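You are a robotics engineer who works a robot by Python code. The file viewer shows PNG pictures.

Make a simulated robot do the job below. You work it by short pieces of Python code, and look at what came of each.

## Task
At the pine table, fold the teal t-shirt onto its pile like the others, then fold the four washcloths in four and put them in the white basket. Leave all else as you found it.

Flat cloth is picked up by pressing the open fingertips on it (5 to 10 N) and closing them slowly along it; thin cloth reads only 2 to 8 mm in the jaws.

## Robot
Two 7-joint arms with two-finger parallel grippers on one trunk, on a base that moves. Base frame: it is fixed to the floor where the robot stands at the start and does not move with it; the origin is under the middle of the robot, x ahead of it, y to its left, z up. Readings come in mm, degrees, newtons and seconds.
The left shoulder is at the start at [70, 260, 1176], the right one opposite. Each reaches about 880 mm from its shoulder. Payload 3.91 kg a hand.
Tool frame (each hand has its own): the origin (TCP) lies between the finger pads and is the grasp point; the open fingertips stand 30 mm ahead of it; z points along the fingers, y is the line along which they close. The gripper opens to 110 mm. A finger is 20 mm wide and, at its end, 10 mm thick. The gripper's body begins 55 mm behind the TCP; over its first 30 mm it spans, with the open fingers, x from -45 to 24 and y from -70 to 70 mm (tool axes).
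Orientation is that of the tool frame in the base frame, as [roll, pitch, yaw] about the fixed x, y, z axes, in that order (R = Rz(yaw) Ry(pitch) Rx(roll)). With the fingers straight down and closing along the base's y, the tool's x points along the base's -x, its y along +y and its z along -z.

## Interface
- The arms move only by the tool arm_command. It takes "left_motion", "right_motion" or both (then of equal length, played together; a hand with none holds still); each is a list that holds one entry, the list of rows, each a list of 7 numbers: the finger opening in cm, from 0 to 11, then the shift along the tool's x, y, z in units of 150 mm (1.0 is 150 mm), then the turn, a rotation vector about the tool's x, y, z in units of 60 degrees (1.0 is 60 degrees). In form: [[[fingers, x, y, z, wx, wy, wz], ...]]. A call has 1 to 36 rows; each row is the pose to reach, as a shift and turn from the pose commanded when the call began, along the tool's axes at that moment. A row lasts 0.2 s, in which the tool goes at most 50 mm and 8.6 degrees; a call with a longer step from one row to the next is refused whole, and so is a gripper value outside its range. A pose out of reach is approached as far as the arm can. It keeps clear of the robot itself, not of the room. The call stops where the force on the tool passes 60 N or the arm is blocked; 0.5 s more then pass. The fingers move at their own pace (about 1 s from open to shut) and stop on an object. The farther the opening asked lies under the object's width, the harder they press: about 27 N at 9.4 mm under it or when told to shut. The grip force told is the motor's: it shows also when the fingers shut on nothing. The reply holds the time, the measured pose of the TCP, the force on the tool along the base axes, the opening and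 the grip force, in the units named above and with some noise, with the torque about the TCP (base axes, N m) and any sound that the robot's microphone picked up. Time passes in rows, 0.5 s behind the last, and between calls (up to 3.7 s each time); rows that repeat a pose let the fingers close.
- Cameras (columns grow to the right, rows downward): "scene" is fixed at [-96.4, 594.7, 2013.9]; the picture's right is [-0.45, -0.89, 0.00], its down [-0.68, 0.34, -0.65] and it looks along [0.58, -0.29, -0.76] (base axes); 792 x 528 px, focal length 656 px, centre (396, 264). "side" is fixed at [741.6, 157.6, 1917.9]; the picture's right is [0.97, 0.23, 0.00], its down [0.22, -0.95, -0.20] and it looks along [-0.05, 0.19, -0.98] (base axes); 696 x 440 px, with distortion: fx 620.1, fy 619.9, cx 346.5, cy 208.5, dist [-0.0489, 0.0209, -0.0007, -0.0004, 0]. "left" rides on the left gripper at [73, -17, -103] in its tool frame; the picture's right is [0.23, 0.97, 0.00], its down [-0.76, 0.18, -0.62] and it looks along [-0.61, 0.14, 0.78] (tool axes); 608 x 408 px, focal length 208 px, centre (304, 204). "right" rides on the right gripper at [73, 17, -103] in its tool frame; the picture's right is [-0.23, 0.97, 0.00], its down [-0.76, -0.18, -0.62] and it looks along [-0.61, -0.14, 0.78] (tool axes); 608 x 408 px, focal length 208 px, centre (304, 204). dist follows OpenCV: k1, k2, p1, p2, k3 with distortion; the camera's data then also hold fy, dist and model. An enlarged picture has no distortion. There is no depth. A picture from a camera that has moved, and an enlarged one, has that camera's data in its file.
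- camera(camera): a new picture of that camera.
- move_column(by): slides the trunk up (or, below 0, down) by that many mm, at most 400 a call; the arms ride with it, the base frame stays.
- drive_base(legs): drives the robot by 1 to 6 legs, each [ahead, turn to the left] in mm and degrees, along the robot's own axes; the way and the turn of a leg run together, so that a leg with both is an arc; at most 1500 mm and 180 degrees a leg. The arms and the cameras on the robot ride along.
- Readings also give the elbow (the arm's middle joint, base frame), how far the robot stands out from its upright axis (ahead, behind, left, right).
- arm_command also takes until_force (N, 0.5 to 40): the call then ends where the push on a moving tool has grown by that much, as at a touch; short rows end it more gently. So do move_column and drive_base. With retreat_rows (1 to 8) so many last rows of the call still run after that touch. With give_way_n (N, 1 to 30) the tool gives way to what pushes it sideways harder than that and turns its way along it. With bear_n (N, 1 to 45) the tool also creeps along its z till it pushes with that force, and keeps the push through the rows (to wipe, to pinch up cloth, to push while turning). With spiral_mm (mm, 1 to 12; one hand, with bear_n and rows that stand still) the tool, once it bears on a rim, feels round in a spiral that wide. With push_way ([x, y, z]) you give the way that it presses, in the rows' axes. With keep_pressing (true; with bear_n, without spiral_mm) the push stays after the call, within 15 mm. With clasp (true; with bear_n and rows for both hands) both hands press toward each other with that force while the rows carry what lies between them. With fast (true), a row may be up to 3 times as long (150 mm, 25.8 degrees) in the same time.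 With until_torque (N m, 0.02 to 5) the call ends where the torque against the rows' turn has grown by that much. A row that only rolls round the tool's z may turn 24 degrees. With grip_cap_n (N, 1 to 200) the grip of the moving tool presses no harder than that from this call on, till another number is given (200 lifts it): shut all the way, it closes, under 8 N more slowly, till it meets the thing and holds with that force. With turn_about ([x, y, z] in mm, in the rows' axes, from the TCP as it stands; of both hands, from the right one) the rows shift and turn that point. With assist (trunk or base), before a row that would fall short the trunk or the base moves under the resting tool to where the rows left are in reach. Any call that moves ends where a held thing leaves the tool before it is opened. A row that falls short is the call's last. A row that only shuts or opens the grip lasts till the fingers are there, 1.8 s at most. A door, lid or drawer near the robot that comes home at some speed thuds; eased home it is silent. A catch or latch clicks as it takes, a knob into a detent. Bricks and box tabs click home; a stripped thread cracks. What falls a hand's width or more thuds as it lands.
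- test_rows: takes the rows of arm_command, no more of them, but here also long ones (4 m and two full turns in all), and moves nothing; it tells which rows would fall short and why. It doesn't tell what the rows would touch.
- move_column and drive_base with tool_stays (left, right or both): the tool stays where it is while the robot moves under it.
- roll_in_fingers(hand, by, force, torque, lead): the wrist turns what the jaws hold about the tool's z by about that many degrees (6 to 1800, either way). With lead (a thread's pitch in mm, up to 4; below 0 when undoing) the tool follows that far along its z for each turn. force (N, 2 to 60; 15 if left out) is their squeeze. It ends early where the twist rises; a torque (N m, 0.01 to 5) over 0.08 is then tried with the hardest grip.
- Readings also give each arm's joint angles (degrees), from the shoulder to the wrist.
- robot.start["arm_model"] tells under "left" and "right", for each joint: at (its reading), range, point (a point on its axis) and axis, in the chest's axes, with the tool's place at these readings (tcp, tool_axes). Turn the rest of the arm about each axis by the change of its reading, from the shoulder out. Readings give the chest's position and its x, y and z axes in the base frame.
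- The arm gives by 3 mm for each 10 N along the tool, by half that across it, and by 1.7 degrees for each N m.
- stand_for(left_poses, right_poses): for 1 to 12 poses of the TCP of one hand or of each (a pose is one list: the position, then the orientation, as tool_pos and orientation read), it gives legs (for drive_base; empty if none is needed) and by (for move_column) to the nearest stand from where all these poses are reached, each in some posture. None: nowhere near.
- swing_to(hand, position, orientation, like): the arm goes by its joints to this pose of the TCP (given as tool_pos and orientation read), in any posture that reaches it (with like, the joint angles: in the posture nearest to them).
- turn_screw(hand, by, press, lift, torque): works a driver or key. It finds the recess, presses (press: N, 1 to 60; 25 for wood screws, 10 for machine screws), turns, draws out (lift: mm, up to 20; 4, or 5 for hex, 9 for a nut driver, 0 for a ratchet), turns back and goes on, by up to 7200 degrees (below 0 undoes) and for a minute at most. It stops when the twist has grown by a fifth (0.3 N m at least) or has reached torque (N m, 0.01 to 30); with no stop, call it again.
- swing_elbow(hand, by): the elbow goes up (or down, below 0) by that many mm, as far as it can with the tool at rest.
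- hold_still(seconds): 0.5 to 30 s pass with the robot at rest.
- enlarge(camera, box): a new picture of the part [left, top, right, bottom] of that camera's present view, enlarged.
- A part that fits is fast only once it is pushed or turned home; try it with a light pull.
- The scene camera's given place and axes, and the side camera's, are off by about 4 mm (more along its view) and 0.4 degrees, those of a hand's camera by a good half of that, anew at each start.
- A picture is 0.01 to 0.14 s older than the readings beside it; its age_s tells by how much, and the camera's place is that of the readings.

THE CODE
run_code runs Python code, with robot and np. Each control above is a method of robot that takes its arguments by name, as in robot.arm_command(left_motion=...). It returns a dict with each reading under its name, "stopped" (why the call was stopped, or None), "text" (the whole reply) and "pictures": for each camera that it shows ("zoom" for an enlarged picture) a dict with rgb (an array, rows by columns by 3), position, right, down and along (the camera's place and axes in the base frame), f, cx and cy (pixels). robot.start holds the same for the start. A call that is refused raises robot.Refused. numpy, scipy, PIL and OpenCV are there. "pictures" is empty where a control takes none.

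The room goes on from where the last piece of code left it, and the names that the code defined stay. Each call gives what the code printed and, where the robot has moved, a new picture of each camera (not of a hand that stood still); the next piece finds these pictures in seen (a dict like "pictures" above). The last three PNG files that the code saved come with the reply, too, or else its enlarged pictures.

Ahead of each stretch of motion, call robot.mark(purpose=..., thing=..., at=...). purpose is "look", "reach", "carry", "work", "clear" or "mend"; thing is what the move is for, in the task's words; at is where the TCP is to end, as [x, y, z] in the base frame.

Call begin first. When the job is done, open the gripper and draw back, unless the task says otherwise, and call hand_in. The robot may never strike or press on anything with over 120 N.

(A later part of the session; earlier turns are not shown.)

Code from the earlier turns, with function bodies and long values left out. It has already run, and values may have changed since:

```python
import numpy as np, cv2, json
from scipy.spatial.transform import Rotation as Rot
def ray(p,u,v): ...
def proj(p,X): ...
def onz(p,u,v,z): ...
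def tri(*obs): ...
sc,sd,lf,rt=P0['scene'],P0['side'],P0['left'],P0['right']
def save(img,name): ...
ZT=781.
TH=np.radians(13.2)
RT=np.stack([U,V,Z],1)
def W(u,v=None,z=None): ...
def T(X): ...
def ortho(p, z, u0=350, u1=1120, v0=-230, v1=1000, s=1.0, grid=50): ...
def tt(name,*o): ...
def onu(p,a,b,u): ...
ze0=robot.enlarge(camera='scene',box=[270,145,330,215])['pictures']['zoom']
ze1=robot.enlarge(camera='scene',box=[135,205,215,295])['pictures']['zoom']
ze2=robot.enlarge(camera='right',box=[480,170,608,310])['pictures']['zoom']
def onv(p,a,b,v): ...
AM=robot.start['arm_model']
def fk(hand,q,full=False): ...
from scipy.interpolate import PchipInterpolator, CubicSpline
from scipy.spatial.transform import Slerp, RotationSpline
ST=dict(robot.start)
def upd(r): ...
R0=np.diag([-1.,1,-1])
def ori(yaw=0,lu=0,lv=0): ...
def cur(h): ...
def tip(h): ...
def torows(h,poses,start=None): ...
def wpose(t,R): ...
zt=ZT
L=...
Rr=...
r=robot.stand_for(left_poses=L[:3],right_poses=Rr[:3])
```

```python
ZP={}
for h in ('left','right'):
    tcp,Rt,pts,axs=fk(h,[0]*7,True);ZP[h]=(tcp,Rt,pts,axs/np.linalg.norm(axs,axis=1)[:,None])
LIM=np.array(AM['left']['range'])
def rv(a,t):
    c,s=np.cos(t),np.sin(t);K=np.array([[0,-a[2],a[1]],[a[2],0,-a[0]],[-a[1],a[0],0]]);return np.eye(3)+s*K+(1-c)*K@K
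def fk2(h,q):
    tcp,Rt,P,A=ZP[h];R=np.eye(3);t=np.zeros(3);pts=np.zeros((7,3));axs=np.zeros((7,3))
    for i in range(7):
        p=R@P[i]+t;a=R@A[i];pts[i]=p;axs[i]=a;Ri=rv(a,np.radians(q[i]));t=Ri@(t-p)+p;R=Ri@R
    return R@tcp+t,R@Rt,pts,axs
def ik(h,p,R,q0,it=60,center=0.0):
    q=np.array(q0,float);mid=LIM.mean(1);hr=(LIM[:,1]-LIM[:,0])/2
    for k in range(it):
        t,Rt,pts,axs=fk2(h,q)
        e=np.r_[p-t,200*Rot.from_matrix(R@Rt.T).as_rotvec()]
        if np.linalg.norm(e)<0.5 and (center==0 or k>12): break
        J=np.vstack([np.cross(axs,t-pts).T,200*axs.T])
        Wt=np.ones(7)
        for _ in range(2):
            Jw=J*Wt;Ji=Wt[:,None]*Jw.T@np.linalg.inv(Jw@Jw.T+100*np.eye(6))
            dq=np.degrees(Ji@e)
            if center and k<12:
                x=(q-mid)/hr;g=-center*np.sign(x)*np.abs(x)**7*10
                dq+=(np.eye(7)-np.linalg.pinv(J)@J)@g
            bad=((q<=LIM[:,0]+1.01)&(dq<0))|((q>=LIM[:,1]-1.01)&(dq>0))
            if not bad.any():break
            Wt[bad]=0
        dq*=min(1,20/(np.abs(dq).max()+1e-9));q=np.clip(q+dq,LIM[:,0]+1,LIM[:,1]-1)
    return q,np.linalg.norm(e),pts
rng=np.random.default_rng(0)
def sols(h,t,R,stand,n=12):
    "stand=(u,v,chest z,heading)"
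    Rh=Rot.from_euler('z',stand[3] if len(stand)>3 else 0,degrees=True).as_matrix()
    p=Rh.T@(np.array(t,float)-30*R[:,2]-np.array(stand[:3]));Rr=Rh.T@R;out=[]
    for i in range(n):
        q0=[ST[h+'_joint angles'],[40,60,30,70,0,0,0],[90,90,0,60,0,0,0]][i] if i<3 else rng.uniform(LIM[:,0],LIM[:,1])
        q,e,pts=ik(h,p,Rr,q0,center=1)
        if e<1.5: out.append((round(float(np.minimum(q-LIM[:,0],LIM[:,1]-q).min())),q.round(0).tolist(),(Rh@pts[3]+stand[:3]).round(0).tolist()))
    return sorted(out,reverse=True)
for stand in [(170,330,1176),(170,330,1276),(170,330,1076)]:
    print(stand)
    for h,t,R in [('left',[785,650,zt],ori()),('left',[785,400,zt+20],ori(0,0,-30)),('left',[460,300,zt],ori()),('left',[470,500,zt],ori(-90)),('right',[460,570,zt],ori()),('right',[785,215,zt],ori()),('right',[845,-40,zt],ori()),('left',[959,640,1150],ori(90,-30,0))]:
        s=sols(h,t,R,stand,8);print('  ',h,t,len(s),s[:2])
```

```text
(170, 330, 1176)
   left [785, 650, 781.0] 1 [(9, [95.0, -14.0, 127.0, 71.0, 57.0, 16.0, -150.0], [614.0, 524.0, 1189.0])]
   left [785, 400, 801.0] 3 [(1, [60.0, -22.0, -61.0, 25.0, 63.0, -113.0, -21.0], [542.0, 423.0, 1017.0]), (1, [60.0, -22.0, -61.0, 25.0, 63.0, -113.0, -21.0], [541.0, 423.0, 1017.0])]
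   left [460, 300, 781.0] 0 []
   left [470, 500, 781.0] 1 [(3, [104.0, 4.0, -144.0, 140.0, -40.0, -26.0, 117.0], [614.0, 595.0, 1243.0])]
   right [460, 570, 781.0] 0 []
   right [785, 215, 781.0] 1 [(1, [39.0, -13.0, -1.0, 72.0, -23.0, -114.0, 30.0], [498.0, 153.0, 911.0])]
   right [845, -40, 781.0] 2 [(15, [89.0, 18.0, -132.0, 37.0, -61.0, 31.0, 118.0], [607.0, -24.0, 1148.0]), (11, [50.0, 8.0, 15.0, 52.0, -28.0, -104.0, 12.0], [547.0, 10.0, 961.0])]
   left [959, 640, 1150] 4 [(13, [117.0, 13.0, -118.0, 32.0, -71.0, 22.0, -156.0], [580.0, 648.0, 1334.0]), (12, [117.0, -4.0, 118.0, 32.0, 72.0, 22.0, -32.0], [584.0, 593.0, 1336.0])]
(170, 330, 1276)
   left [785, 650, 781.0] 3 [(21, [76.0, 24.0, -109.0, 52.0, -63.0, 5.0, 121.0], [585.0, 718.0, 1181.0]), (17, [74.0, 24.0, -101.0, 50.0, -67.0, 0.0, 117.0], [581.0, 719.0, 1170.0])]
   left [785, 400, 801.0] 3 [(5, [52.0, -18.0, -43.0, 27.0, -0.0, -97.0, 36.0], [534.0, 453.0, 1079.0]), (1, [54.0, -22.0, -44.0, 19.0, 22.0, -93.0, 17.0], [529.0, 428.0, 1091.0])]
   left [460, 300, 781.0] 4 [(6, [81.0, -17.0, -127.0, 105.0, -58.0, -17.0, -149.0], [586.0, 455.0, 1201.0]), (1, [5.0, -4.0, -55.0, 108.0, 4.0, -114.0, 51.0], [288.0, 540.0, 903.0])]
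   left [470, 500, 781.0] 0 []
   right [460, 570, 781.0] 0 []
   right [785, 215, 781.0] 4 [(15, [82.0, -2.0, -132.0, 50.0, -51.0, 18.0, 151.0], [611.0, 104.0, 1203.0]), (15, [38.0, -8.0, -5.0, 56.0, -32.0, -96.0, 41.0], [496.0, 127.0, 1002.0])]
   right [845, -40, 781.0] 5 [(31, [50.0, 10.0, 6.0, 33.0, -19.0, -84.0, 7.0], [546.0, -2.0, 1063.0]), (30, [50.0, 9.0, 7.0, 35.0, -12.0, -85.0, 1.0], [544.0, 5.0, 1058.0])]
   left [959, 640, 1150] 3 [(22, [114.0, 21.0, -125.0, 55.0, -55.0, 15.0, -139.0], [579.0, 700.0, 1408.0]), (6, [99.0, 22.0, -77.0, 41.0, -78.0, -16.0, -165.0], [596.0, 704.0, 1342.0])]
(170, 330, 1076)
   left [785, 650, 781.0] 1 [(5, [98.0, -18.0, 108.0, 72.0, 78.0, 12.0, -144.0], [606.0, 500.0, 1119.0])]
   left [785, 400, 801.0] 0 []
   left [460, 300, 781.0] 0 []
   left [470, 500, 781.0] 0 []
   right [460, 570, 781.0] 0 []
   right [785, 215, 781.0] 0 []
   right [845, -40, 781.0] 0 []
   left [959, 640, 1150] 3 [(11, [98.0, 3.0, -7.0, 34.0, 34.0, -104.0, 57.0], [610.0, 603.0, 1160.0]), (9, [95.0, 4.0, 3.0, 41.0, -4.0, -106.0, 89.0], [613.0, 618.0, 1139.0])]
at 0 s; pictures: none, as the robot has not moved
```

```python
import time
def rvb(a,t):
    N=len(t);K=np.zeros((N,3,3));K[:,0,1]=-a[:,2];K[:,0,2]=a[:,1];K[:,1,0]=a[:,2];K[:,1,2]=-a[:,0];K[:,2,0]=-a[:,1];K[:,2,1]=a[:,0]
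    return np.eye(3)+np.sin(t)[:,None,None]*K+(1-np.cos(t))[:,None,None]*(K@K)
def fkb(h,Q):
    tcp,Rt,P,A=ZP[h];N=len(Q);R=np.tile(np.eye(3),(N,1,1));t=np.zeros((N,3));pts=np.zeros((N,7,3));axs=np.zeros((N,7,3))
    for i in range(7):
        p=R@P[i]+t;a=R@A[i];pts[:,i]=p;axs[:,i]=a;Ri=rvb(a,np.radians(Q[:,i]));t=np.einsum('nij,nj->ni',Ri,t-p)+p;R=Ri@R
    return R@tcp+t,R@Rt,pts,axs
def ikb(h,P,R,Q,it=45,freeyaw=False):
    Q=Q.copy();mid=LIM.mean(1);hr=(LIM[:,1]-LIM[:,0])/2
    lo=LIM[:,0]+1;hi=LIM[:,1]-1
    if freeyaw: lo=lo.copy();hi=hi.copy();lo[6]=-999;hi[6]=999
    for k in range(it):
        t,Rt,pts,axs=fkb(h,Q)
        e=np.c_[P-t,200*Rot.from_matrix(R@Rt.transpose(0,2,1)).as_rotvec()]
        J=np.concatenate([np.cross(axs,t[:,None]-pts),200*axs],2).transpose(0,2,1)
        Wt=np.ones_like(Q)
        g=3*(np.exp(-(Q-lo)/10)-np.exp(-(hi-Q)/10))*(3 if k<it-8 else 0)
        for _ in range(2):
            Jw=J*Wt[:,None];Ji=Jw.transpose(0,2,1)@np.linalg.inv(Jw@Jw.transpose(0,2,1)+50*np.eye(6))
            gw=g*Wt
            dq=np.degrees(np.einsum('nij,nj->ni',Ji,e))+gw-np.einsum('nij,nj->ni',Ji@Jw,gw)
            Wt[((Q<=lo+.01)&(dq<0))|((Q>=hi-.01)&(dq>0))]=0
        dq*=np.minimum(1,20/(np.abs(dq).max(1)+1e-9))[:,None];Q=np.clip(Q+dq,lo,hi)
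    m=np.minimum(Q-lo,hi-Q).min(1)+1
    return Q,np.linalg.norm(e,axis=1),m,pts
seeds=np.array([[40,10,0,60,0,-90,0],[40,60,30,70,0,-60,0],[80,20,-120,70,-50,10,0],[0,60,40,100,-60,-40,0],[-14,140,32,100,-70,50,0],[90,0,130,70,50,10,0],[30,30,-50,90,0,-100,0]],float)
xs=np.arange(750,200,-50);ys=np.arange(600,-350,-50)
t0=time.time()
for cz in (1250,1340,1425):
    G=np.array([[x,y,ZT+30-cz] for x in xs for y in ys],float);best=np.full(len(G),-1.);bi=np.zeros(len(G),int)
    for i,s in enumerate(seeds):
        Q,e,m,pts=ikb('left',G,np.tile(R0,(len(G),1,1)),np.tile(s,(len(G),1)),freeyaw=True)
        m[e>2]=-1;u_=m>best+.5;best[u_]=m[u_];bi[u_]=np.where(Q[u_,5]<-55,0,1)
    print('chest',cz);print('    ',' '.join('%4d'%y for y in ys))
    for x,row,b in zip(xs,best.reshape(len(xs),-1),bi.reshape(len(xs),-1)): print(x,' ',' '.join('   .' if v<0 else '%3d%s'%(v,'du'[k]) for v,k in zip(row,b)))
print(time.time()-t0)
```

```text
chest 1250
      600  550  500  450  400  350  300  250  200  150  100   50    0  -50 -100 -150 -200 -250 -300
750      .    .    .    .    .    .    .    .    .    .    .    .    .    .    .    .    .    .    .
700      .    .    .    .   8d  25d  26d  22d  18d  14d    .    .    .    .    .    .    .    .    .
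650      .    .  28d  22d  23u  18u  18u  20u  21u  21u  12d   8d   4d    .    .    .    .    .    .
600    28d  21d  20u  19u  19u  20u  21u  22u  22u  23u  22u  16u   6u   2d    .    .    .    .    .
550    22u  21u  21u  21u  20u  21u  23u  23u  24u  24u  24u  22u  15u   6u    .    .    .    .    .
500    23u  22u  22u  21u  21u  23u  23u  24u  24u  24u  24u  24u  18u  11u   2u    .    .    .    .
450    24u  23u  23u  22u  21u  22u  24u  24u  24u  24u  24u  24u  19u  12u   4u    .    .    .    .
400    26u  25u  24u  23u  22u  23u  23u  24u  23u  23u  23u  23u  18u  11u   5u    .    .    .    .
350    28u  27u  25u  24u  22u  21u  19u  19u  20u  22u  22u  22u  16u  10u   3u   2d    .    .    .
300    31u  30u  28u  22u  17u  13u  11u  11u  12u  15u  19u  19u  13u   7u   1u   2d    .    .    .
250    35u  29u  22u  16u  11u   7u   4u   4u   5u   8u  13u  14u   8u   3u   1u   1d    .    .    .
chest 1340
      600  550  500  450  400  350  300  250  200  150  100   50    0  -50 -100 -150 -200 -250 -300
750      .    .    .    .    .    .    .    .    .    .    .    .    .    .    .    .    .    .    .
700      .    .    .    .    .    .    .    .    .    .    .    .    .    .    .    .    .    .    .
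650      .    .    .    .  21d  29d  27d  23d  20d  16d  10d    .    .    .    .    .    .    .    .
600      .  10d  34d  31d  27d  25d  25d  23d  24u  24u  16u  11d   6d    .    .    .    .    .    .
550    29d  31d  26d  25u  24u  23u  23u  25u  25u  26u  26u  18u  11d   5d    .    .    .    .    .
500    30u  29u  28u  27u  26u  24u  24u  26u  27u  27u  26u  22u  15u   8d   2d    .    .    .    .
450    33u  32u  31u  29u  27u  26u  26u  27u  27u  27u  26u  25u  17u  12u   4d    .    .    .    .
400    36u  35u  34u  32u  29u  27u  25u  27u  27u  26u  25u  24u  18u  13u   6d    .    .    .    .
350    41u  39u  37u  35u  32u  28u  28u  27u  26u  25u  24u  23u  18u  14d   9d   2d    .    .    .
300    41u  41u  41u  36u  32u  29u  26u  26u  25u  23u  21u  20u  17u  13d  12d   5d    .    .    .
250    38u  39u  35u  30u  26u  23u  21u  21u  22u  20u  18u  17u  13u  12d  13d   8d   1d    .    .
chest 1425
      600  550  500  450  400  350  300  250  200  150  100   50    0  -50 -100 -150 -200 -250 -300
750      .    .    .    .    .    .    .    .    .    .    .    .    .    .    .    .    .    .    .
700      .    .    .    .    .    .    .    .    .    .    .    .    .    .    .    .    .    .    .
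650      .    .    .    .    .    .    .    .    .    .    .    .    .    .    .    .    .    .    .
600      .    .    .    .    .  23d  27d  24d  21d  16d    .    .    .    .    .    .    .    .    .
550      .    .  24d  36d  34d  31d  28d  27u  27u  25u  17d  13d   2d    .    .    .    .    .    .
500      .  36d  39d  35d  32d  31u  29u  27u  30u  31u  25u  19u  13d   4d    .    .    .    .    .
450    40d  39u  38u  36u  35u  32u  30u  28u  30u  31u  29u  22u  17u  10d   1d    .    .    .    .
400    44u  43u  42u  40u  38u  35u  32u  30u  32u  32u  31u  24u  20u  13d   6d    .    .    .    .
350    45u  46u  46u  44u  41u  38u  34u  31u  33u  31u  29u  26u  19d  15d   9d   1d    .    .    .
300    43u  44u  44u  45u  45u  42u  37u  34u  33u  30u  28u  26u  21d  17d  11d   4d    .    .    .
250    40u  41u  42u  42u  42u  39u  38u  35u  31d  30d  29d  27d  25d  20d  13d   6d    .    .    .
1.5614681243896484
at 0 s; pictures: none, as the robot has not moved
```

```python
def solsb(h,t,R,stand,n=40):
    Rh=Rot.from_euler('z',stand[3],degrees=True).as_matrix()
    p=Rh.T@(np.array(t,float)-30*R[:,2]-np.array(stand[:3]));Rr=Rh.T@R
    Q0=rng.uniform(LIM[:,0],LIM[:,1],(n,7));Q0[:len(seeds)]=seeds;Q0[len(seeds):2*len(seeds)]=seeds;Q0[:len(seeds),6]=100;Q0[len(seeds):2*len(seeds),6]=-100
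    Q,e,m,pts=ikb(h,np.tile(p,(n,1)),np.tile(Rr,(n,1,1)),Q0,it=70)
    out=[]
    for i in np.argsort(-m):
        if e[i]<1.5 and all(np.abs(Q[i]-o[1]).max()>45 for o in out): out.append((round(m[i]),Q[i].round(0),(Rh@pts[i,3]+stand[:3]).round(0)))
    return out
def show(h,t,R,stand,k=3,tag=''):
    s=solsb(h,t,R,stand);print(tag,h,np.round(t),' | '.join('%d %s e%s'%(a,b.astype(int).tolist(),c.astype(int).tolist()) for a,b,c in s[:k]))
cz=1330
for yaw in (0,):
    S=(220,433,cz,18)
    show('left',[462,575,zt],ori(yaw),S);show('left',[462,485,zt+15],ori(yaw),S)
    show('right',[782,650,zt],ori(yaw),S);show('right',[782,415,zt+15],ori(yaw),S)
    S=(220,433,cz,-18)
    show('right',[462,291,zt],ori(yaw),S);show('right',[462,381,zt+15],ori(yaw),S)
    show('left',[782,216,zt],ori(yaw),S);show('left',[782,451,zt+15],ori(yaw),S)
S=(220,433,cz,0)
for yaw in (90,-90):
    show('left',[470,500,zt],ori(yaw,0,15),S,tag=yaw);show('left',[860,500,zt+20],ori(yaw,0,15),S,tag=yaw)
    show('right',[690,433,zt],ori(yaw),S,tag=yaw);show('right',[680,-35,zt+260],ori(yaw),S,tag=yaw);show('right',[490,-35,zt+45],ori(yaw),S,tag=yaw)
```

```text
left [462. 575. 781.] 10 [-6, 5, -44, 113, -1, -105, 27] e[186, 710, 951] | 8 [8, 13, -71, 112, 45, -107, 9] e[250, 774, 960] | 1 [78, -12, -143, 112, -44, -28, -171] e[572, 722, 1231]
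 left [462. 485. 796.] 7 [0, 0, -58, 108, 0, -108, 40] e[230, 682, 952] | 5 [70, -17, -127, 104, -64, -26, -167] e[558, 677, 1190]
 right [782. 650. 781.] 1 [52, -22, -20, 14, -9, -69, 56] e[597, 441, 1139]
 right [782. 415. 796.] 15 [66, 21, -96, 72, -69, -17, 157] e[715, 208, 1178] | 13 [19, -2, -10, 82, 5, -102, 23] e[506, 275, 983] | 12 [21, -6, 6, 79, -40, -103, 54] e[511, 295, 990]
 right [462. 291. 781.] 10 [-6, 5, -44, 113, -1, -105, 27] e[186, 156, 951] | 1 [78, -12, -143, 112, -44, -28, -171] e[572, 144, 1231]
 right [462. 381. 796.] 7 [0, 0, -58, 108, 0, -108, 40] e[230, 184, 952] | 5 [70, -17, -127, 104, -64, -26, -167] e[558, 189, 1190]
 left [782. 216. 781.] 1 [52, -22, -20, 14, -9, -69, 56] e[597, 424, 1139]
 left [782. 451. 796.] 15 [66, 21, -95, 72, -69, -17, 157] e[714, 658, 1177] | 13 [19, -2, -12, 82, 11, -102, 19] e[508, 593, 984] | 12 [21, -6, 6, 79, -40, -103, 54] e[511, 570, 990]
90 left [470. 500. 781.] 26 [51, 21, -107, 118, -58, -47, -98] e[565, 804, 1093] | 19 [-21, -3, -27, 119, 16, -96, 97] e[179, 657, 969]
90 left [860. 500. 801.] 17 [72, -6, -129, 27, -42, 32, -128] e[640, 632, 1197] | 16 [49, -7, -3, 28, -41, -71, 137] e[592, 646, 1106] | 7 [43, -16, 7, 40, 12, -81, 83] e[560, 591, 1084]
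90 right [690. 433. 781.] 19 [68, -4, -110, 66, -65, -13, 72] e[634, 230, 1179] | 12 [19, -11, -35, 76, 14, -98, -67] e[431, 264, 990] | 9 [20, -14, -19, 72, -43, -98, -24] e[443, 272, 997]
90 right [ 680.  -35. 1041.] 21 [115, -2, 125, 108, 51, 14, 76] e[642, 159, 1472] | 17 [-49, 130, 22, 108, -50, 14, 48] e[498, -111, 1473] | 12 [117, 61, -129, 106, -72, 8, 42] e[483, -146, 1405]
90 right [490. -35. 826.] 26 [44, 78, -88, 118, -54, -27, 31] e[366, -191, 1252] | 18 [77, 6, 129, 118, 62, -28, 59] e[649, 108, 1225] | 1 [-6, -2, 42, 119, 5, -114, -137] e[274, 167, 951]
-90 left [470. 500. 781.] 26 [51, 21, -107, 118, -58, -47, 82] e[565, 804, 1093] | 19 [-21, -2, -28, 119, 20, -96, -84] e[182, 662, 967]
-90 left [860. 500. 801.] 17 [72, -6, -129, 27, -43, 32, 51] e[640, 631, 1196] | 17 [50, -6, -5, 26, -43, -69, -41] e[597, 648, 1111] | 3 [52, -20, 22, 26, 44, -68, -130] e[591, 572, 1133]
-90 right [690. 433. 781.] 18 [69, -5, -111, 67, -64, -12, -107] e[635, 232, 1183] | 12 [19, -11, -36, 76, 16, -98, 111] e[432, 264, 990] | 1 [29, -14, -16, 59, -83, -94, -166] e[493, 272, 1025]
-90 right [ 680.  -35. 1041.] 21 [115, -2, 125, 108, 51, 14, -104] e[642, 159, 1472] | 17 [-49, 130, 21, 108, -50, 14, -132] e[498, -110, 1474] | 12 [117, 61, -129, 106, -72, 8, -138] e[483, -146, 1406]
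-90 right [490. -35. 826.] 24 [65, 77, -114, 118, -47, -26, -148] e[386, -190, 1270] | 21 [16, 76, -53, 118, -62, -29, -151] e[340, -188, 1223] | 18 [77, 6, 129, 118, 62, -28, -121] e[649, 108, 1225]
at 0 s; pictures: none, as the robot has not moved
```

```python
res=[]
cases=[]
for ur in (170,200,230):
  for hd in (16,19,22,25,28):
    for cz in (1300,1340,1380):
      for lu in (0,-15):
        cases.append((ur,hd,cz,lu))
def batch(h,t,Rf,seedl):
    P=[];R=[]
    for ur,hd,cz,lu in cases:
        Rh=Rot.from_euler('z',hd,degrees=True).as_matrix();Rt=Rf(lu)
        P.append(Rh.T@(np.array(t,float)-30*Rt[:,2]-[ur,433,cz]));R.append(Rh.T@Rt)
    best=np.full(len(P),-9.)
    for s in seedl:
        Q,e,m,_=ikb(h,np.array(P),np.array(R),np.tile(np.array(s,float),(len(P),1)),it=70);m[e>1.5]=-9;best=np.maximum(best,m)
    return best
sl=[[0,0,-50,105,0,-100,30],[45,-10,-10,30,0,-75,40]]
M=np.stack([batch('left',[462,575,zt],lambda l:ori(),sl),batch('left',[462,480,zt+15],lambda l:ori(),sl),batch('left',[462,530,zt+50],lambda l:ori(),sl),batch('right',[782,650,zt],lambda l:ori(0,l),sl),batch('right',[782,650,zt+80],lambda l:ori(0,l),sl),batch('right',[782,415,zt+15],lambda l:ori(0,l),sl),batch('right',[782,520,zt+110],lambda l:ori(0,l),sl)],1)
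for i in np.argsort(-M.min(1))[:14]: print(cases[i],M[i].round(0))
```

```text
(170, 28, 1380, -15) [20. 14. 12. 15. 17. 31. 18.]
(200, 28, 1380, -15) [19. 17. 11. 16. 17. 31. 16.]
(200, 25, 1380, -15) [19. 17. 10. 13. 15. 30. 17.]
(230, 28, 1380, -15) [19. 17. 10. 16. 18. 31. 14.]
(230, 25, 1380, -15) [19. 17. 10. 14. 15. 31. 15.]
(230, 22, 1380, -15) [19. 17. 10. 11. 13. 30. 16.]
(170, 25, 1380, -15) [20. 15. 11.  9. 14. 30. 20.]
(200, 22, 1380, -15) [19. 17. 10.  8. 12. 29. 18.]
(200, 28, 1380, 0) [19. 17. 11. 11. 12. 20.  8.]
(230, 25, 1380, 0) [19. 17. 10.  9.  9. 19.  7.]
(230, 19, 1380, -15) [19. 17. 10.  7. 10. 29. 17.]
(230, 28, 1380, 0) [19. 17. 10. 12. 11. 19.  5.]
(170, 28, 1340, -15) [13. 12.  4. 16. 17. 26. 12.]
(170, 25, 1340, -15) [12. 11.  4. 13. 14. 27. 13.]
at 0 s; pictures: none, as the robot has not moved
```

```python
def brief(r,hs=('left','right')):
    upd(r)
    if r.get('stopped'): print('STOPPED',r['stopped'])
    extra=[l for l in r['text'].split('\n') if not any(l.startswith(k) for k in ('left_','right_','time_s','trunk travel','robot x','stands out','chest'))]
    if extra: print('  ',' / '.join(extra)[:600])
    for h in hs:
        print('  ',h,'tip',tip(h).round(1),'w',ST[h+'_width'],'g',ST[h+'_grasp_force'],'F',T(ST[h+'_wrist_force']).round(1),'q',np.round(ST[h+'_joint angles']).astype(int).tolist())
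    return r
def stand():
    x,y,hd=ST['robot x, y, heading'];p=T([x,y,0]);return (p[0],p[1],ST['chest position'][2],hd-np.degrees(TH))
s=stand();tg=np.array([215,433.]);d=tg-s[:2];br=np.degrees(np.arctan2(d[1],d[0]))
legs=[[0,float(br-s[3])],[float(np.linalg.norm(d)),0],[0,float(24-br)]];print(legs)
robot.mark(purpose='reach',thing='teal t-shirt',at=W(462,575,ZT+30).tolist())
r=brief(robot.drive_base(legs=legs));print(np.round(stand(),1));print(r['text'])
```

```text
[[0, 76.98596743289707], [481.9234596412193, 0], [0, -39.685967432897066]]
   left tip [ 432.9  965.9 1226.9] w 110.1 g 0.0 F [ 0.  -0.4  0. ] q [-14, 147, 32, 100, -83, 54, 128]
   right tip [ 613.6  647.6 1236.4] w 110.1 g 0.1 F [ 0.1 -0.2  0.1] q [158, -11, -135, 82, -28, 73, -161]
[ 210.8  435.7 1176.3   24.4]
time_s: 8.5
left_tool_pos: [200.9, 1039.2, 1256.9]
left_orientation: [179.9, 0.0, -142.5]
left_wrist_force: [0.1, -0.4, 0.0]
left_ft_torque: [0.05, 0.01, 0.01]
left_width: 110.1
left_grasp_force: 0.0
left_joint angles: [-14.4, 146.7, 32.1, 100.4, -82.6, 53.9, 128.5]
left_elbow: [-31.0, 938.0, 1485.0]
right_tool_pos: [449.5, 770.6, 1266.4]
right_orientation: [-180.0, 0.0, -142.5]
right_wrist_force: [0.2, -0.2, 0.1]
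right_ft_torque: [0.03, 0.01, 0.0]
right_width: 110.1
right_grasp_force: 0.1
right_joint angles: [158.2, -11.3, -134.9, 81.8, -27.7, 73.2, -161.0]
right_elbow: [385.0, 478.0, 1509.0]
trunk travel left (down, up): [-686.0, 254.0]
robot x, y, heading: [105.7, 472.3, 37.6]
stands out: [500.0, 280.0, 540.0, 330.0]
chest position: [105.5, 470.2, 1176.3]
chest axes: [[0.7932, 0.6089, -0.0002], [-0.6089, 0.7932, 0.0002], [0.0003, 0.0, 1.0]]
at 9 s; pictures: scene, right, left, side
```

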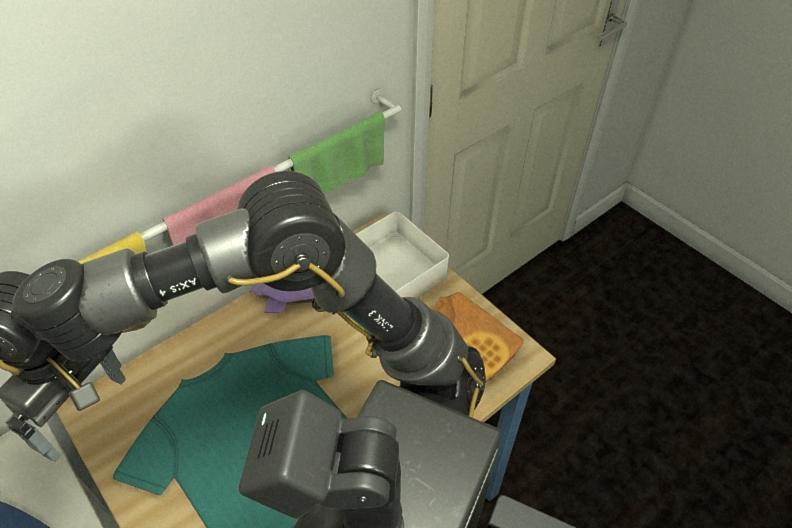

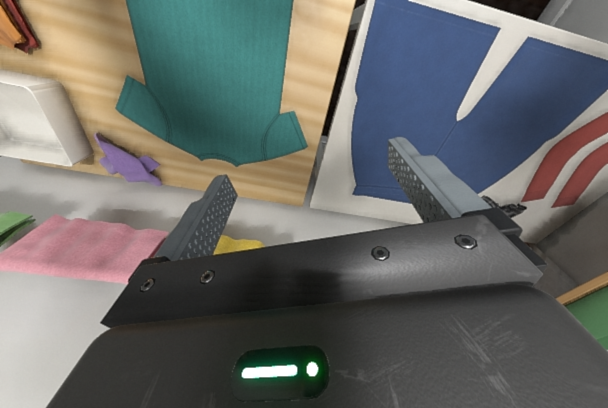

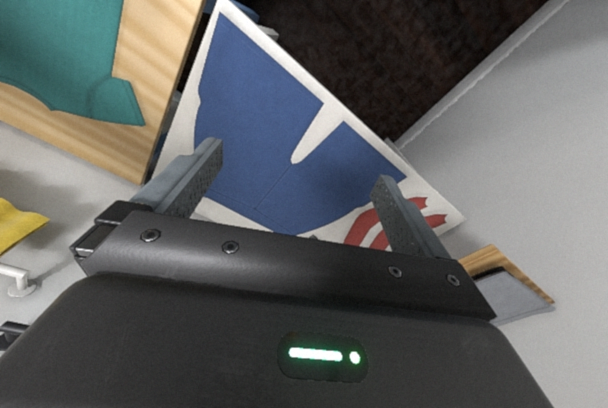

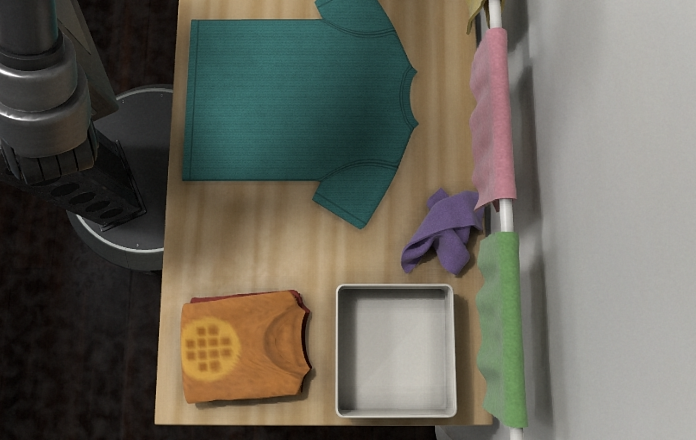

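```python
save(ortho(seen['right'],ZT+3),'a.png')
z=robot.enlarge(camera='right',box=[0,0,90,70])['pictures']['zoom'];save(z['rgb'],'b.png')
z=robot.enlarge(camera='scene',box=[420,280,560,400])['pictures']['zoom'];save(z['rgb'],'c.png')
S=(210.8,435.7,1370,24.4)
def jpath(h,q0,q1,S):
    Rh=Rot.from_euler('z',S[3],degrees=True).as_matrix()
    for a in np.linspace(0,1,9):
        t,R,pts,_=fk2(h,np.array(q0)*(1-a)+a*np.array(q1));print('   ',(Rh@t+S[:3]).round(0),(Rh@R[:,2]).round(2),'elbow',(Rh@pts[3]+S[:3]).round(0))
for h,t,R in [('left',[462,575,zt+110],ori()),('right',[760,650,zt+110],ori(0,-10))]:
    s=solsb(h,t,R,S);print(h,s)
    qq=[x for x in s if x[1][5]<-55][0][1];jpath(h,ST[h+'_joint angles'],qq,S)
```

```text
left [(1, array([  84.,  -11., -129.,  116.,  -58.,  -21., -171.]), array([ 537.,  762., 1310.]))]
Traceback (most recent call last):
  File "code14", line 12, in <module>
    qq=[x for x in s if x[1][5]<-55][0][1];jpath(h,ST[h+'_joint angles'],qq,S)
       ~~~~~~~~~~~~~~~~~~~~~~~~~~~~~^^^
IndexError: list index out of range
at 9 s; pictures: a.png, b.png, c.png
```

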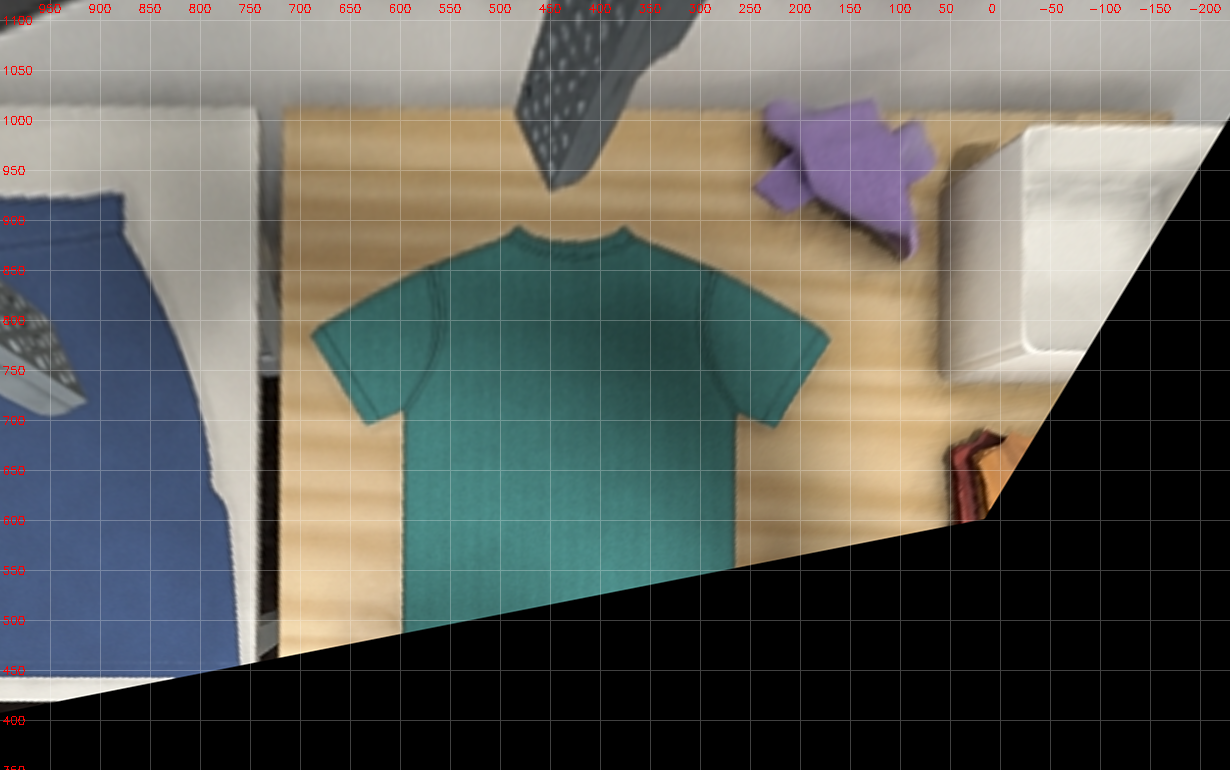

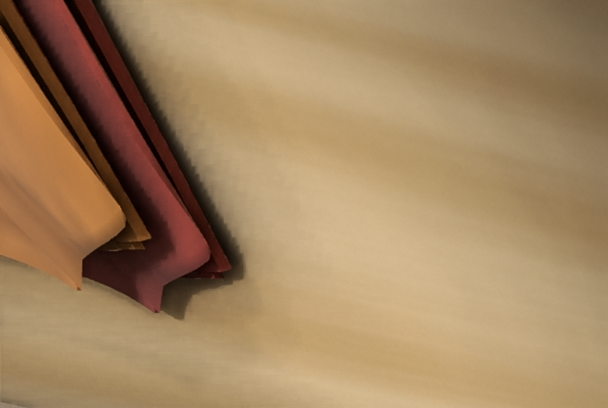

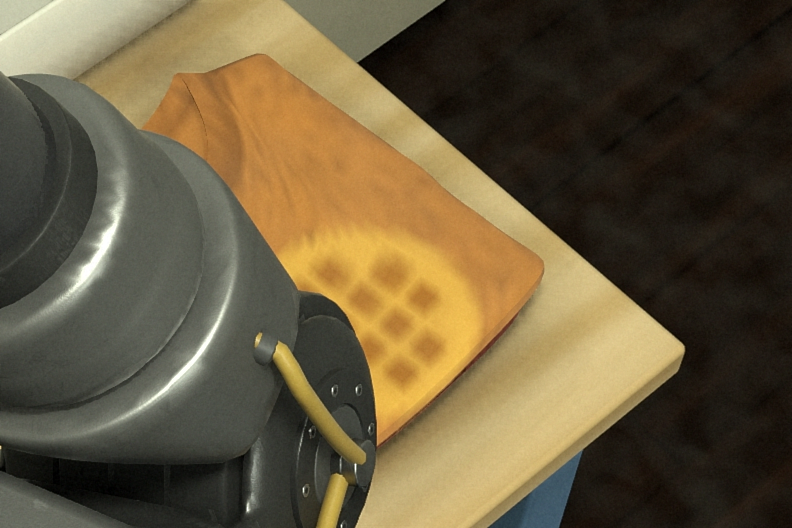

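```python
S=(210.8,435.7,1385,24.4)
for h,t,R in [('left',[458,572,zt+70],ori(0,-8)),('right',[765,650,zt+80],ori(0,-12))]:
    s=solsb(h,t,R,S);print(h,s)
    qq=[x for x in s if x[1][5]<-55][0][1];jpath(h,ST[h+'_joint angles'],qq,S)
for p,nm,pts in [(sd,'side',[(191,19),(182,180),(362,229),(312,198)]),(lf,'left',[(443,52),(296,51)])]:
    print(nm,[T(onz(p,a,b,ZT+3)).round(0) for a,b in pts])
save(ortho(seen['left'],ZT+3,u0=620,u1=920,v0=480,v1=760,s=3,grid=20),'a.png')
save(ortho(seen['right'],ZT+3,u0=620,u1=920,v0=480,v1=760,s=3,grid=20),'b.png')
```

```text
left [(15, array([  -2.,    7.,  -52.,  114.,   -5., -100.,   33.]), array([ 164.,  725., 1006.])), (13, array([  13.,   12.,  -79.,  113.,   43., -102.,   13.]), array([ 227.,  783., 1019.])), (1, array([  76.,  -14., -137.,  112.,  -54.,  -36., -171.]), array([ 529.,  741., 1276.]))]
    [ 433.  968. 1466.] [ 0.  0. -1.] elbow [ 184.  922. 1694.]
    [ 410. 1081. 1380.] [ 0.18  0.04 -0.98] elbow [ 125.  996. 1621.]
    [ 390. 1148. 1263.] [ 0.33  0.1  -0.94] elbow [  76. 1043. 1522.]
    [ 380. 1161. 1130.] [ 0.43  0.16 -0.89] elbow [  43. 1060. 1408.]
    [ 384. 1118. 1003.] [ 0.47  0.21 -0.86] elbow [  31. 1043. 1290.]
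    [ 401. 1024.  900.] [ 0.45  0.24 -0.86] elbow [  40.  995. 1181.]
    [425. 890. 838.] [ 0.38  0.22 -0.9 ] elbow [  68.  921. 1092.]
    [446. 732. 830.] [ 0.27  0.14 -0.95] elbow [ 111.  828. 1031.]
    [455. 572. 880.] [ 0.14 -0.   -0.99] elbow [ 163.  724. 1006.]
right [(17, array([ 43.,  -6., -37.,  50., -56., -77., 114.]), array([ 608.,  394., 1129.])), (14, array([ 33.,  -9., -32.,  62.,  -6., -88.,  63.]), array([ 553.,  387., 1086.])), (4, array([  80.,  -13., -139.,   54.,  -48.,    5., -168.]), array([ 660.,  471., 1299.]))]
    [ 614.  650. 1475.] [-0. -0. -1.] elbow [ 485.  379. 1717.]
    [ 610.  744. 1419.] [-0.06  0.25 -0.97] elbow [ 552.  410. 1671.]
    [ 604.  823. 1385.] [-0.13  0.51 -0.85] elbow [ 608.  433. 1610.]
    [ 618.  880. 1365.] [-0.13  0.71 -0.69] elbow [ 650.  450. 1537.]
    [ 662.  909. 1334.] [-0.01  0.82 -0.57] elbow [ 676.  457. 1455.]
    [ 726.  903. 1269.] [ 0.18  0.81 -0.56] elbow [ 685.  455. 1369.]
    [ 781.  856. 1161.] [ 0.33  0.65 -0.68] elbow [ 677.  444. 1283.]
    [ 797.  769. 1023.] [ 0.35  0.37 -0.86] elbow [ 650.  423. 1201.]
    [757. 649. 886.] [ 0.2  -0.   -0.98] elbow [ 607.  393. 1128.]
side [array([446., 602., 784.]), array([447., 269., 784.]), array([787., 176., 784.]), array([693., 235., 784.])]
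left [array([452., 599., 784.]), array([449., 270., 784.])]
at 9 s; pictures: a.png, b.png
```

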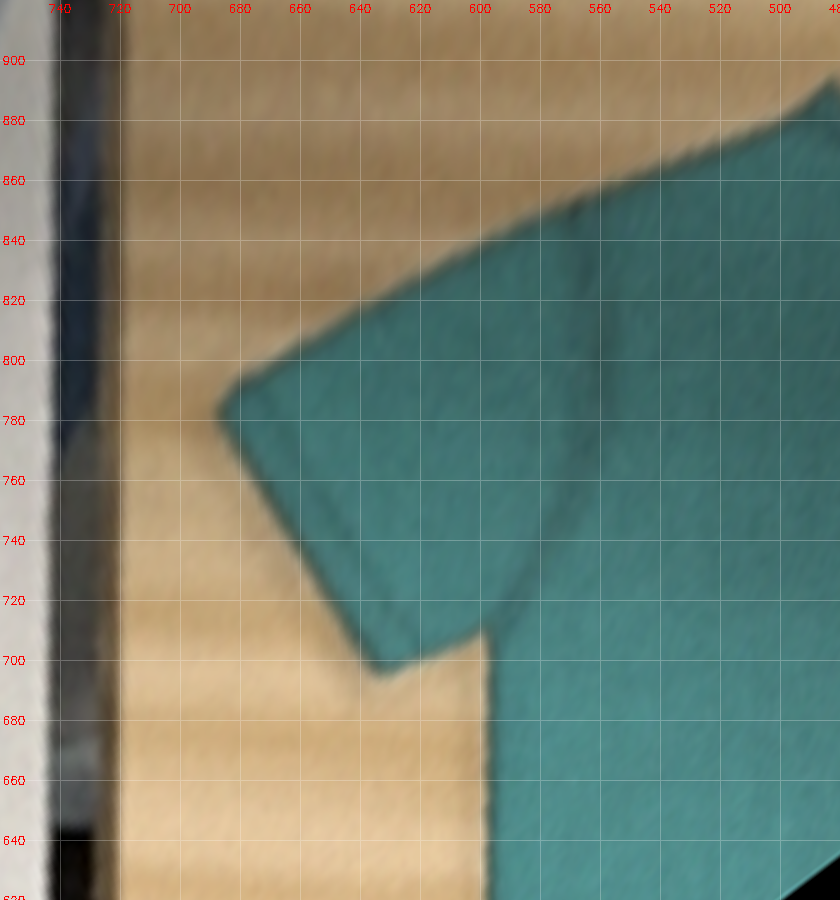

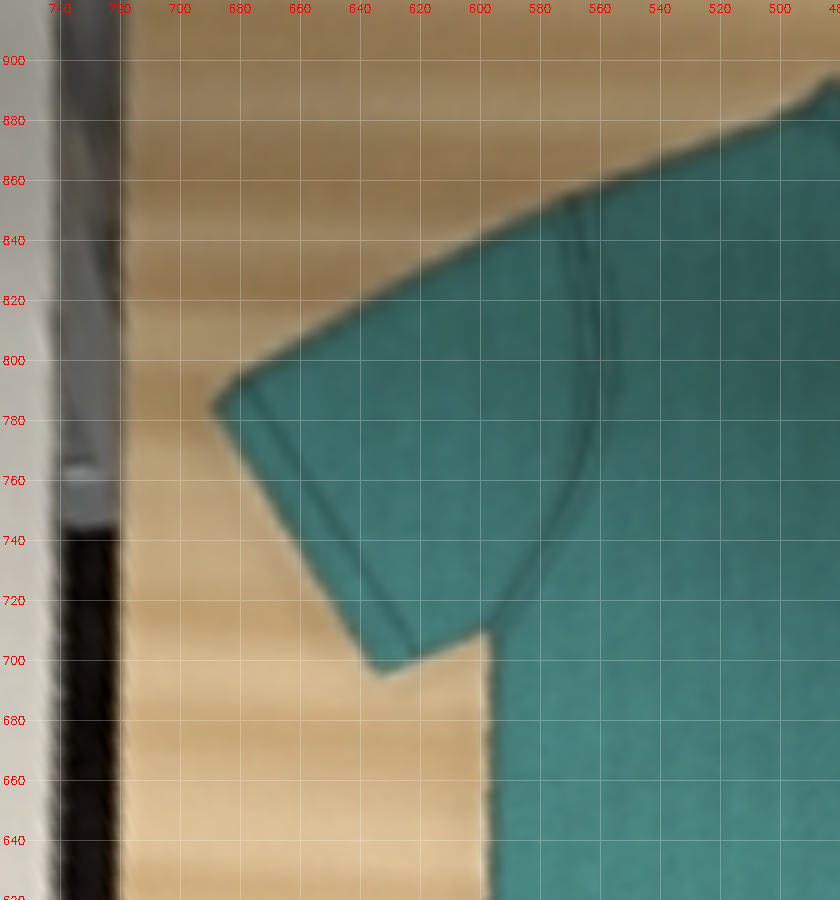

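```python
r=brief(robot.move_column(by=200,tool_stays='both'));print(np.round(stand(),1))
def path(h,wps,speed=38,rot=7.0,n=None,start=None,ease=True):
    "smooth path through waypoints (tip,R,w); returns poses"
    p0,Rc=start[:2] if start is not None else cur(h)
    w0=start[2] if start is not None else wps[0][2]
    P=[p0+30*Rc[:,2]]+[np.array(w[0],float) for w in wps];Rs=[Rc]+[w[1] for w in wps];Ws=[w0]+[w[2] for w in wps]
    dR=[np.degrees(Rot.from_matrix(Rs[i].T@Rs[i+1]).magnitude()) for i in range(len(wps))]
    seg=np.array([max(np.linalg.norm(P[i+1]-P[i])/speed,dR[i]/rot,.3) for i in range(len(wps))]);s=np.r_[0,np.cumsum(seg)]
    f=PchipInterpolator(s,np.array(P)) if len(P)>2 else (lambda x:np.array([np.interp(x,s,np.array(P)[:,k]) for k in range(3)]))
    sl=Slerp(s,Rot.from_matrix(np.array(Rs)))
    N=n or int(np.ceil(s[-1]*1.12))+1
    a=np.arange(1,N+1)/N
    if ease and N>3:
        vv=np.minimum(1,np.minimum((np.arange(N)+1)/2.0,(N-np.arange(N))/2.0));a=np.cumsum(vv)/vv.sum()
    return [(np.array(f(x)),sl(min(x,s[-1])).as_matrix(),float(np.interp(x,s,Ws))) for x in a*s[-1]]
def both(l=None,r=None,**k):
    pl=path('left',l,**k) if l else None;pr=path('right',r,**k) if r else None
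    if pl and pr:
        n=max(len(pl),len(pr));pl=path('left',l,n=n,**k);pr=path('right',r,n=n,**k)
    return pl,pr
def args(pl,pr):
    a={}
    if pl:a['left_motion']=torows('left',pl)
    if pr:a['right_motion']=torows('right',pr)
    return a
def test(pl=None,pr=None):
    r=robot.test_rows(**args(pl,pr));print('TEST',len(pl or pr),r['text']);return r
for yl in (0,):
    pl,pr=both([([458,572,zt+70],ori(yl),40),([458,572,zt],ori(yl),40),([458,530,zt+50],ori(yl),0),([458,480,zt+10],ori(yl),0)],None);test(pl)
for yr in (0,179.):
    pl,pr=both(None,[([780,650,zt+70],ori(yr,-10),40),([780,650,zt],ori(yr,-10),40),([780,530,zt+100],ori(yr,-10),0),([780,410,zt+10],ori(yr,-10),0)],rot=8.2,speed=45,ease=False);r=test(None,pr[:36])
print(r.keys())
```

```text
left tip [ 432.7  966.3 1226.1] w 110.1 g 0.0 F [-0.1 -0.1 -0.2] q [-32, 132, 34, 123, -66, 26, 152]
   right tip [ 613.4  648.4 1235.2] w 110.1 g 0.1 F [0.  0.  0.3] q [142, -12, -134, 100, -26, 41, -153]
[ 210.7  435.7 1376.5   24.4]
TEST 23 left hand would fall short: row 4, 5, 6, 7, 8, 9, 10, 11, 12, 13, 14, 15, 16, 17, 18, 19, 20, 21, 22, 23 (row 4: joint 2, 7 at its end (1 is at the shoulder); short by 45.0 mm and 1.0 degrees; another posture of the arm reaches the last pose; with assist the robot looks for a place from which the rows are in reach)
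TEST 21 right hand would fall short: row 13, 21 (row 13: joint 3, 7 at its end (1 is at the shoulder); short by 25.0 mm and 0.0 degrees; another posture of the arm reaches the last pose; with assist the robot looks for a place from which the rows are in reach)
TEST 32 right hand would fall short: row 3, 4, 5, 6, 7, 8, 9, 10, 11, 12, 13, 14, 15, 16, 17, 18, 19, 20, 21, 22, 23, 24, 25, 26, 27, 28, 29, 30, 31, 32 (row 3: joint 7 at its end (1 is at the shoulder); short by 7.0 mm and 3.0 degrees; another posture of the arm reaches the last pose; with assist the robot looks for a place from which the rows are in reach)
dict_keys(['stopped', 'text', 'right hand would fall short', 'pictures'])
at 12 s; pictures: scene, side
```

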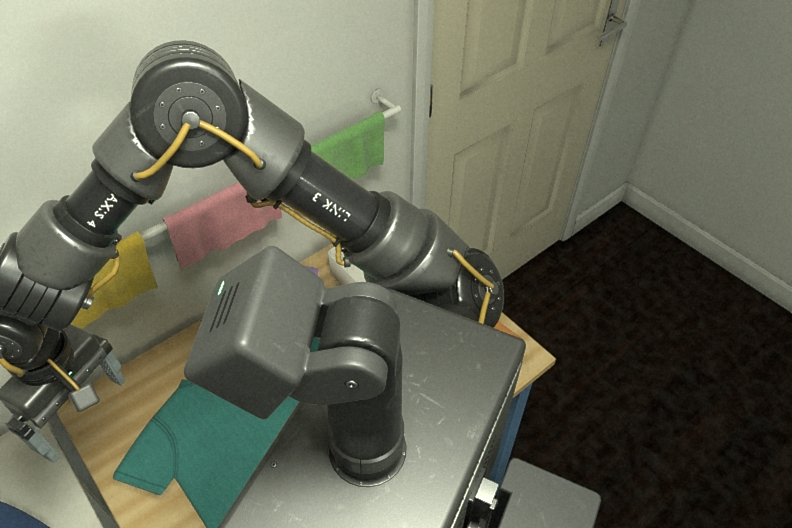

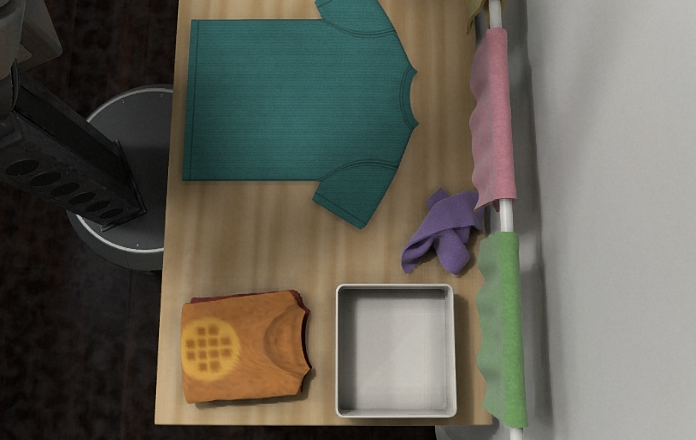

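```python
S=stand()
cand={}
for h,t,R in [('left',[460,600,zt+105],ori(0,-12)),('right',[750,640,zt+110],ori(0,-15))]:
    s=solsb(h,t,R,S);print(h,s)
    ss=[x for x in s if x[1][5]<-55];qq=min(ss,key=lambda x:abs(x[1][4]))[1];jpath(h,ST[h+'_joint angles'],qq,S);cand[h]=(t,R,qq)
```

```text
left [(11, array([  -1.,   11.,  -52.,  124.,   -0., -104.,   29.]), array([ 160.,  748., 1000.])), (9, array([  21.,   18.,  -87.,  123.,   47., -106.,   19.]), array([ 255.,  835., 1032.])), (7, array([  77.,   -8., -130.,  122.,  -66.,  -42., -165.]), array([ 524.,  782., 1275.]))]
    [ 433.  968. 1257.] [-0.  0. -1.] elbow [ 202. 1014. 1589.]
    [ 425. 1023. 1203.] [ 0.25  0.   -0.97] elbow [ 130. 1049. 1523.]
    [ 413. 1054. 1139.] [ 0.45  0.06 -0.89] elbow [  70. 1063. 1440.]
    [ 404. 1056. 1067.] [ 0.55  0.15 -0.82] elbow [  30. 1054. 1345.]
    [ 402. 1025.  994.] [ 0.57  0.24 -0.78] elbow [  14. 1024. 1248.]
    [409. 957. 930.] [ 0.52  0.29 -0.8 ] elbow [  22.  975. 1157.]
    [425. 857. 888.] [ 0.43  0.26 -0.86] elbow [  52.  910. 1081.]
    [443. 733. 881.] [ 0.33  0.15 -0.93] elbow [ 100.  834. 1027.]
    [453. 603. 915.] [ 0.21  0.   -0.98] elbow [ 158.  750. 1000.]
right [(17, array([ 30.,  -6., -39.,  75.,   8., -96.,  55.]), array([ 546.,  369., 1065.])), (15, array([ 33.,  -8., -26.,  69., -49., -95., 100.]), array([ 562.,  382., 1080.])), (13, array([ 33., -10., -48.,  68.,  53., -95.,  18.]), array([ 545.,  396., 1078.])), (9, array([  85.,  -10., -132.,   68.,  -54.,   -5., -163.]), array([ 680.,  457., 1323.])), (2, array([ 59.,  -2., -71.,  57., -82., -51., 163.]), array([ 664.,  401., 1192.]))]
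    [ 614.  650. 1265.] [-0. -0. -1.] elbow [ 559.  422. 1650.]
    [ 540.  752. 1231.] [-0.19  0.33 -0.92] elbow [ 611.  444. 1588.]
    [ 479.  838. 1252.] [-0.35  0.64 -0.68] elbow [ 649.  459. 1515.]
    [ 471.  900. 1303.] [-0.33  0.88 -0.35] elbow [ 672.  465. 1435.]
    [ 532.  931. 1340.] [-0.07  0.99 -0.11] elbow [ 679.  463. 1352.]
    [ 638.  922. 1318.] [ 0.3   0.95 -0.1 ] elbow [ 669.  451. 1270.]
    [ 739.  866. 1221.] [ 0.59  0.73 -0.35] elbow [ 643.  431. 1192.]
    [ 784.  766. 1071.] [ 0.59  0.38 -0.71] elbow [ 602.  403. 1122.]
    [744. 635. 918.] [ 0.25 -0.01 -0.97] elbow [ 547.  367. 1064.]
at 12 s; pictures: none, as the robot has not moved
```

```python
def swing(h,t,R,like=None):
    p=wpose(t,R);k=dict(like=[float(x) for x in like]) if like is not None else {}
    return brief(robot.swing_to(hand=h,position=[float(x) for x in p[:3]],orientation=[float(x) for x in p[3:]],**k),(h,))
def mark(purpose,thing,t): robot.mark(purpose=purpose,thing=thing,at=[float(x) for x in W(np.asarray(t,float)+[0,0,30])])
mark('reach','teal t-shirt',cand['left'][0]);swing('left',*cand['left'])
mark('reach','teal t-shirt',cand['right'][0]);swing('right',*cand['right'])
print(stand())
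```

```text
Traceback (most recent call last):
  File "code18", line 6, in <module>
    mark('reach','teal t-shirt',cand['left'][0]);swing('left',*cand['left'])
                                                 ~~~~~^^^^^^^^^^^^^^^^^^^^^^
  File "code18", line 4, in swing
    return brief(robot.swing_to(hand=h,position=[float(x) for x in p[:3]],orientation=[float(x) for x in p[3:]],**k),(h,))
                 ~~~~~~~~~~~~~~^^^^^^^^^^^^^^^^^^^^^^^^^^^^^^^^^^^^^^^^^^^^^^^^^^^^^^^^^^^^^^^^^^^^^^^^^^^^^^^^^^^^^
Refused: it found no way there; nothing moved
at 12 s; pictures: scene, side
```

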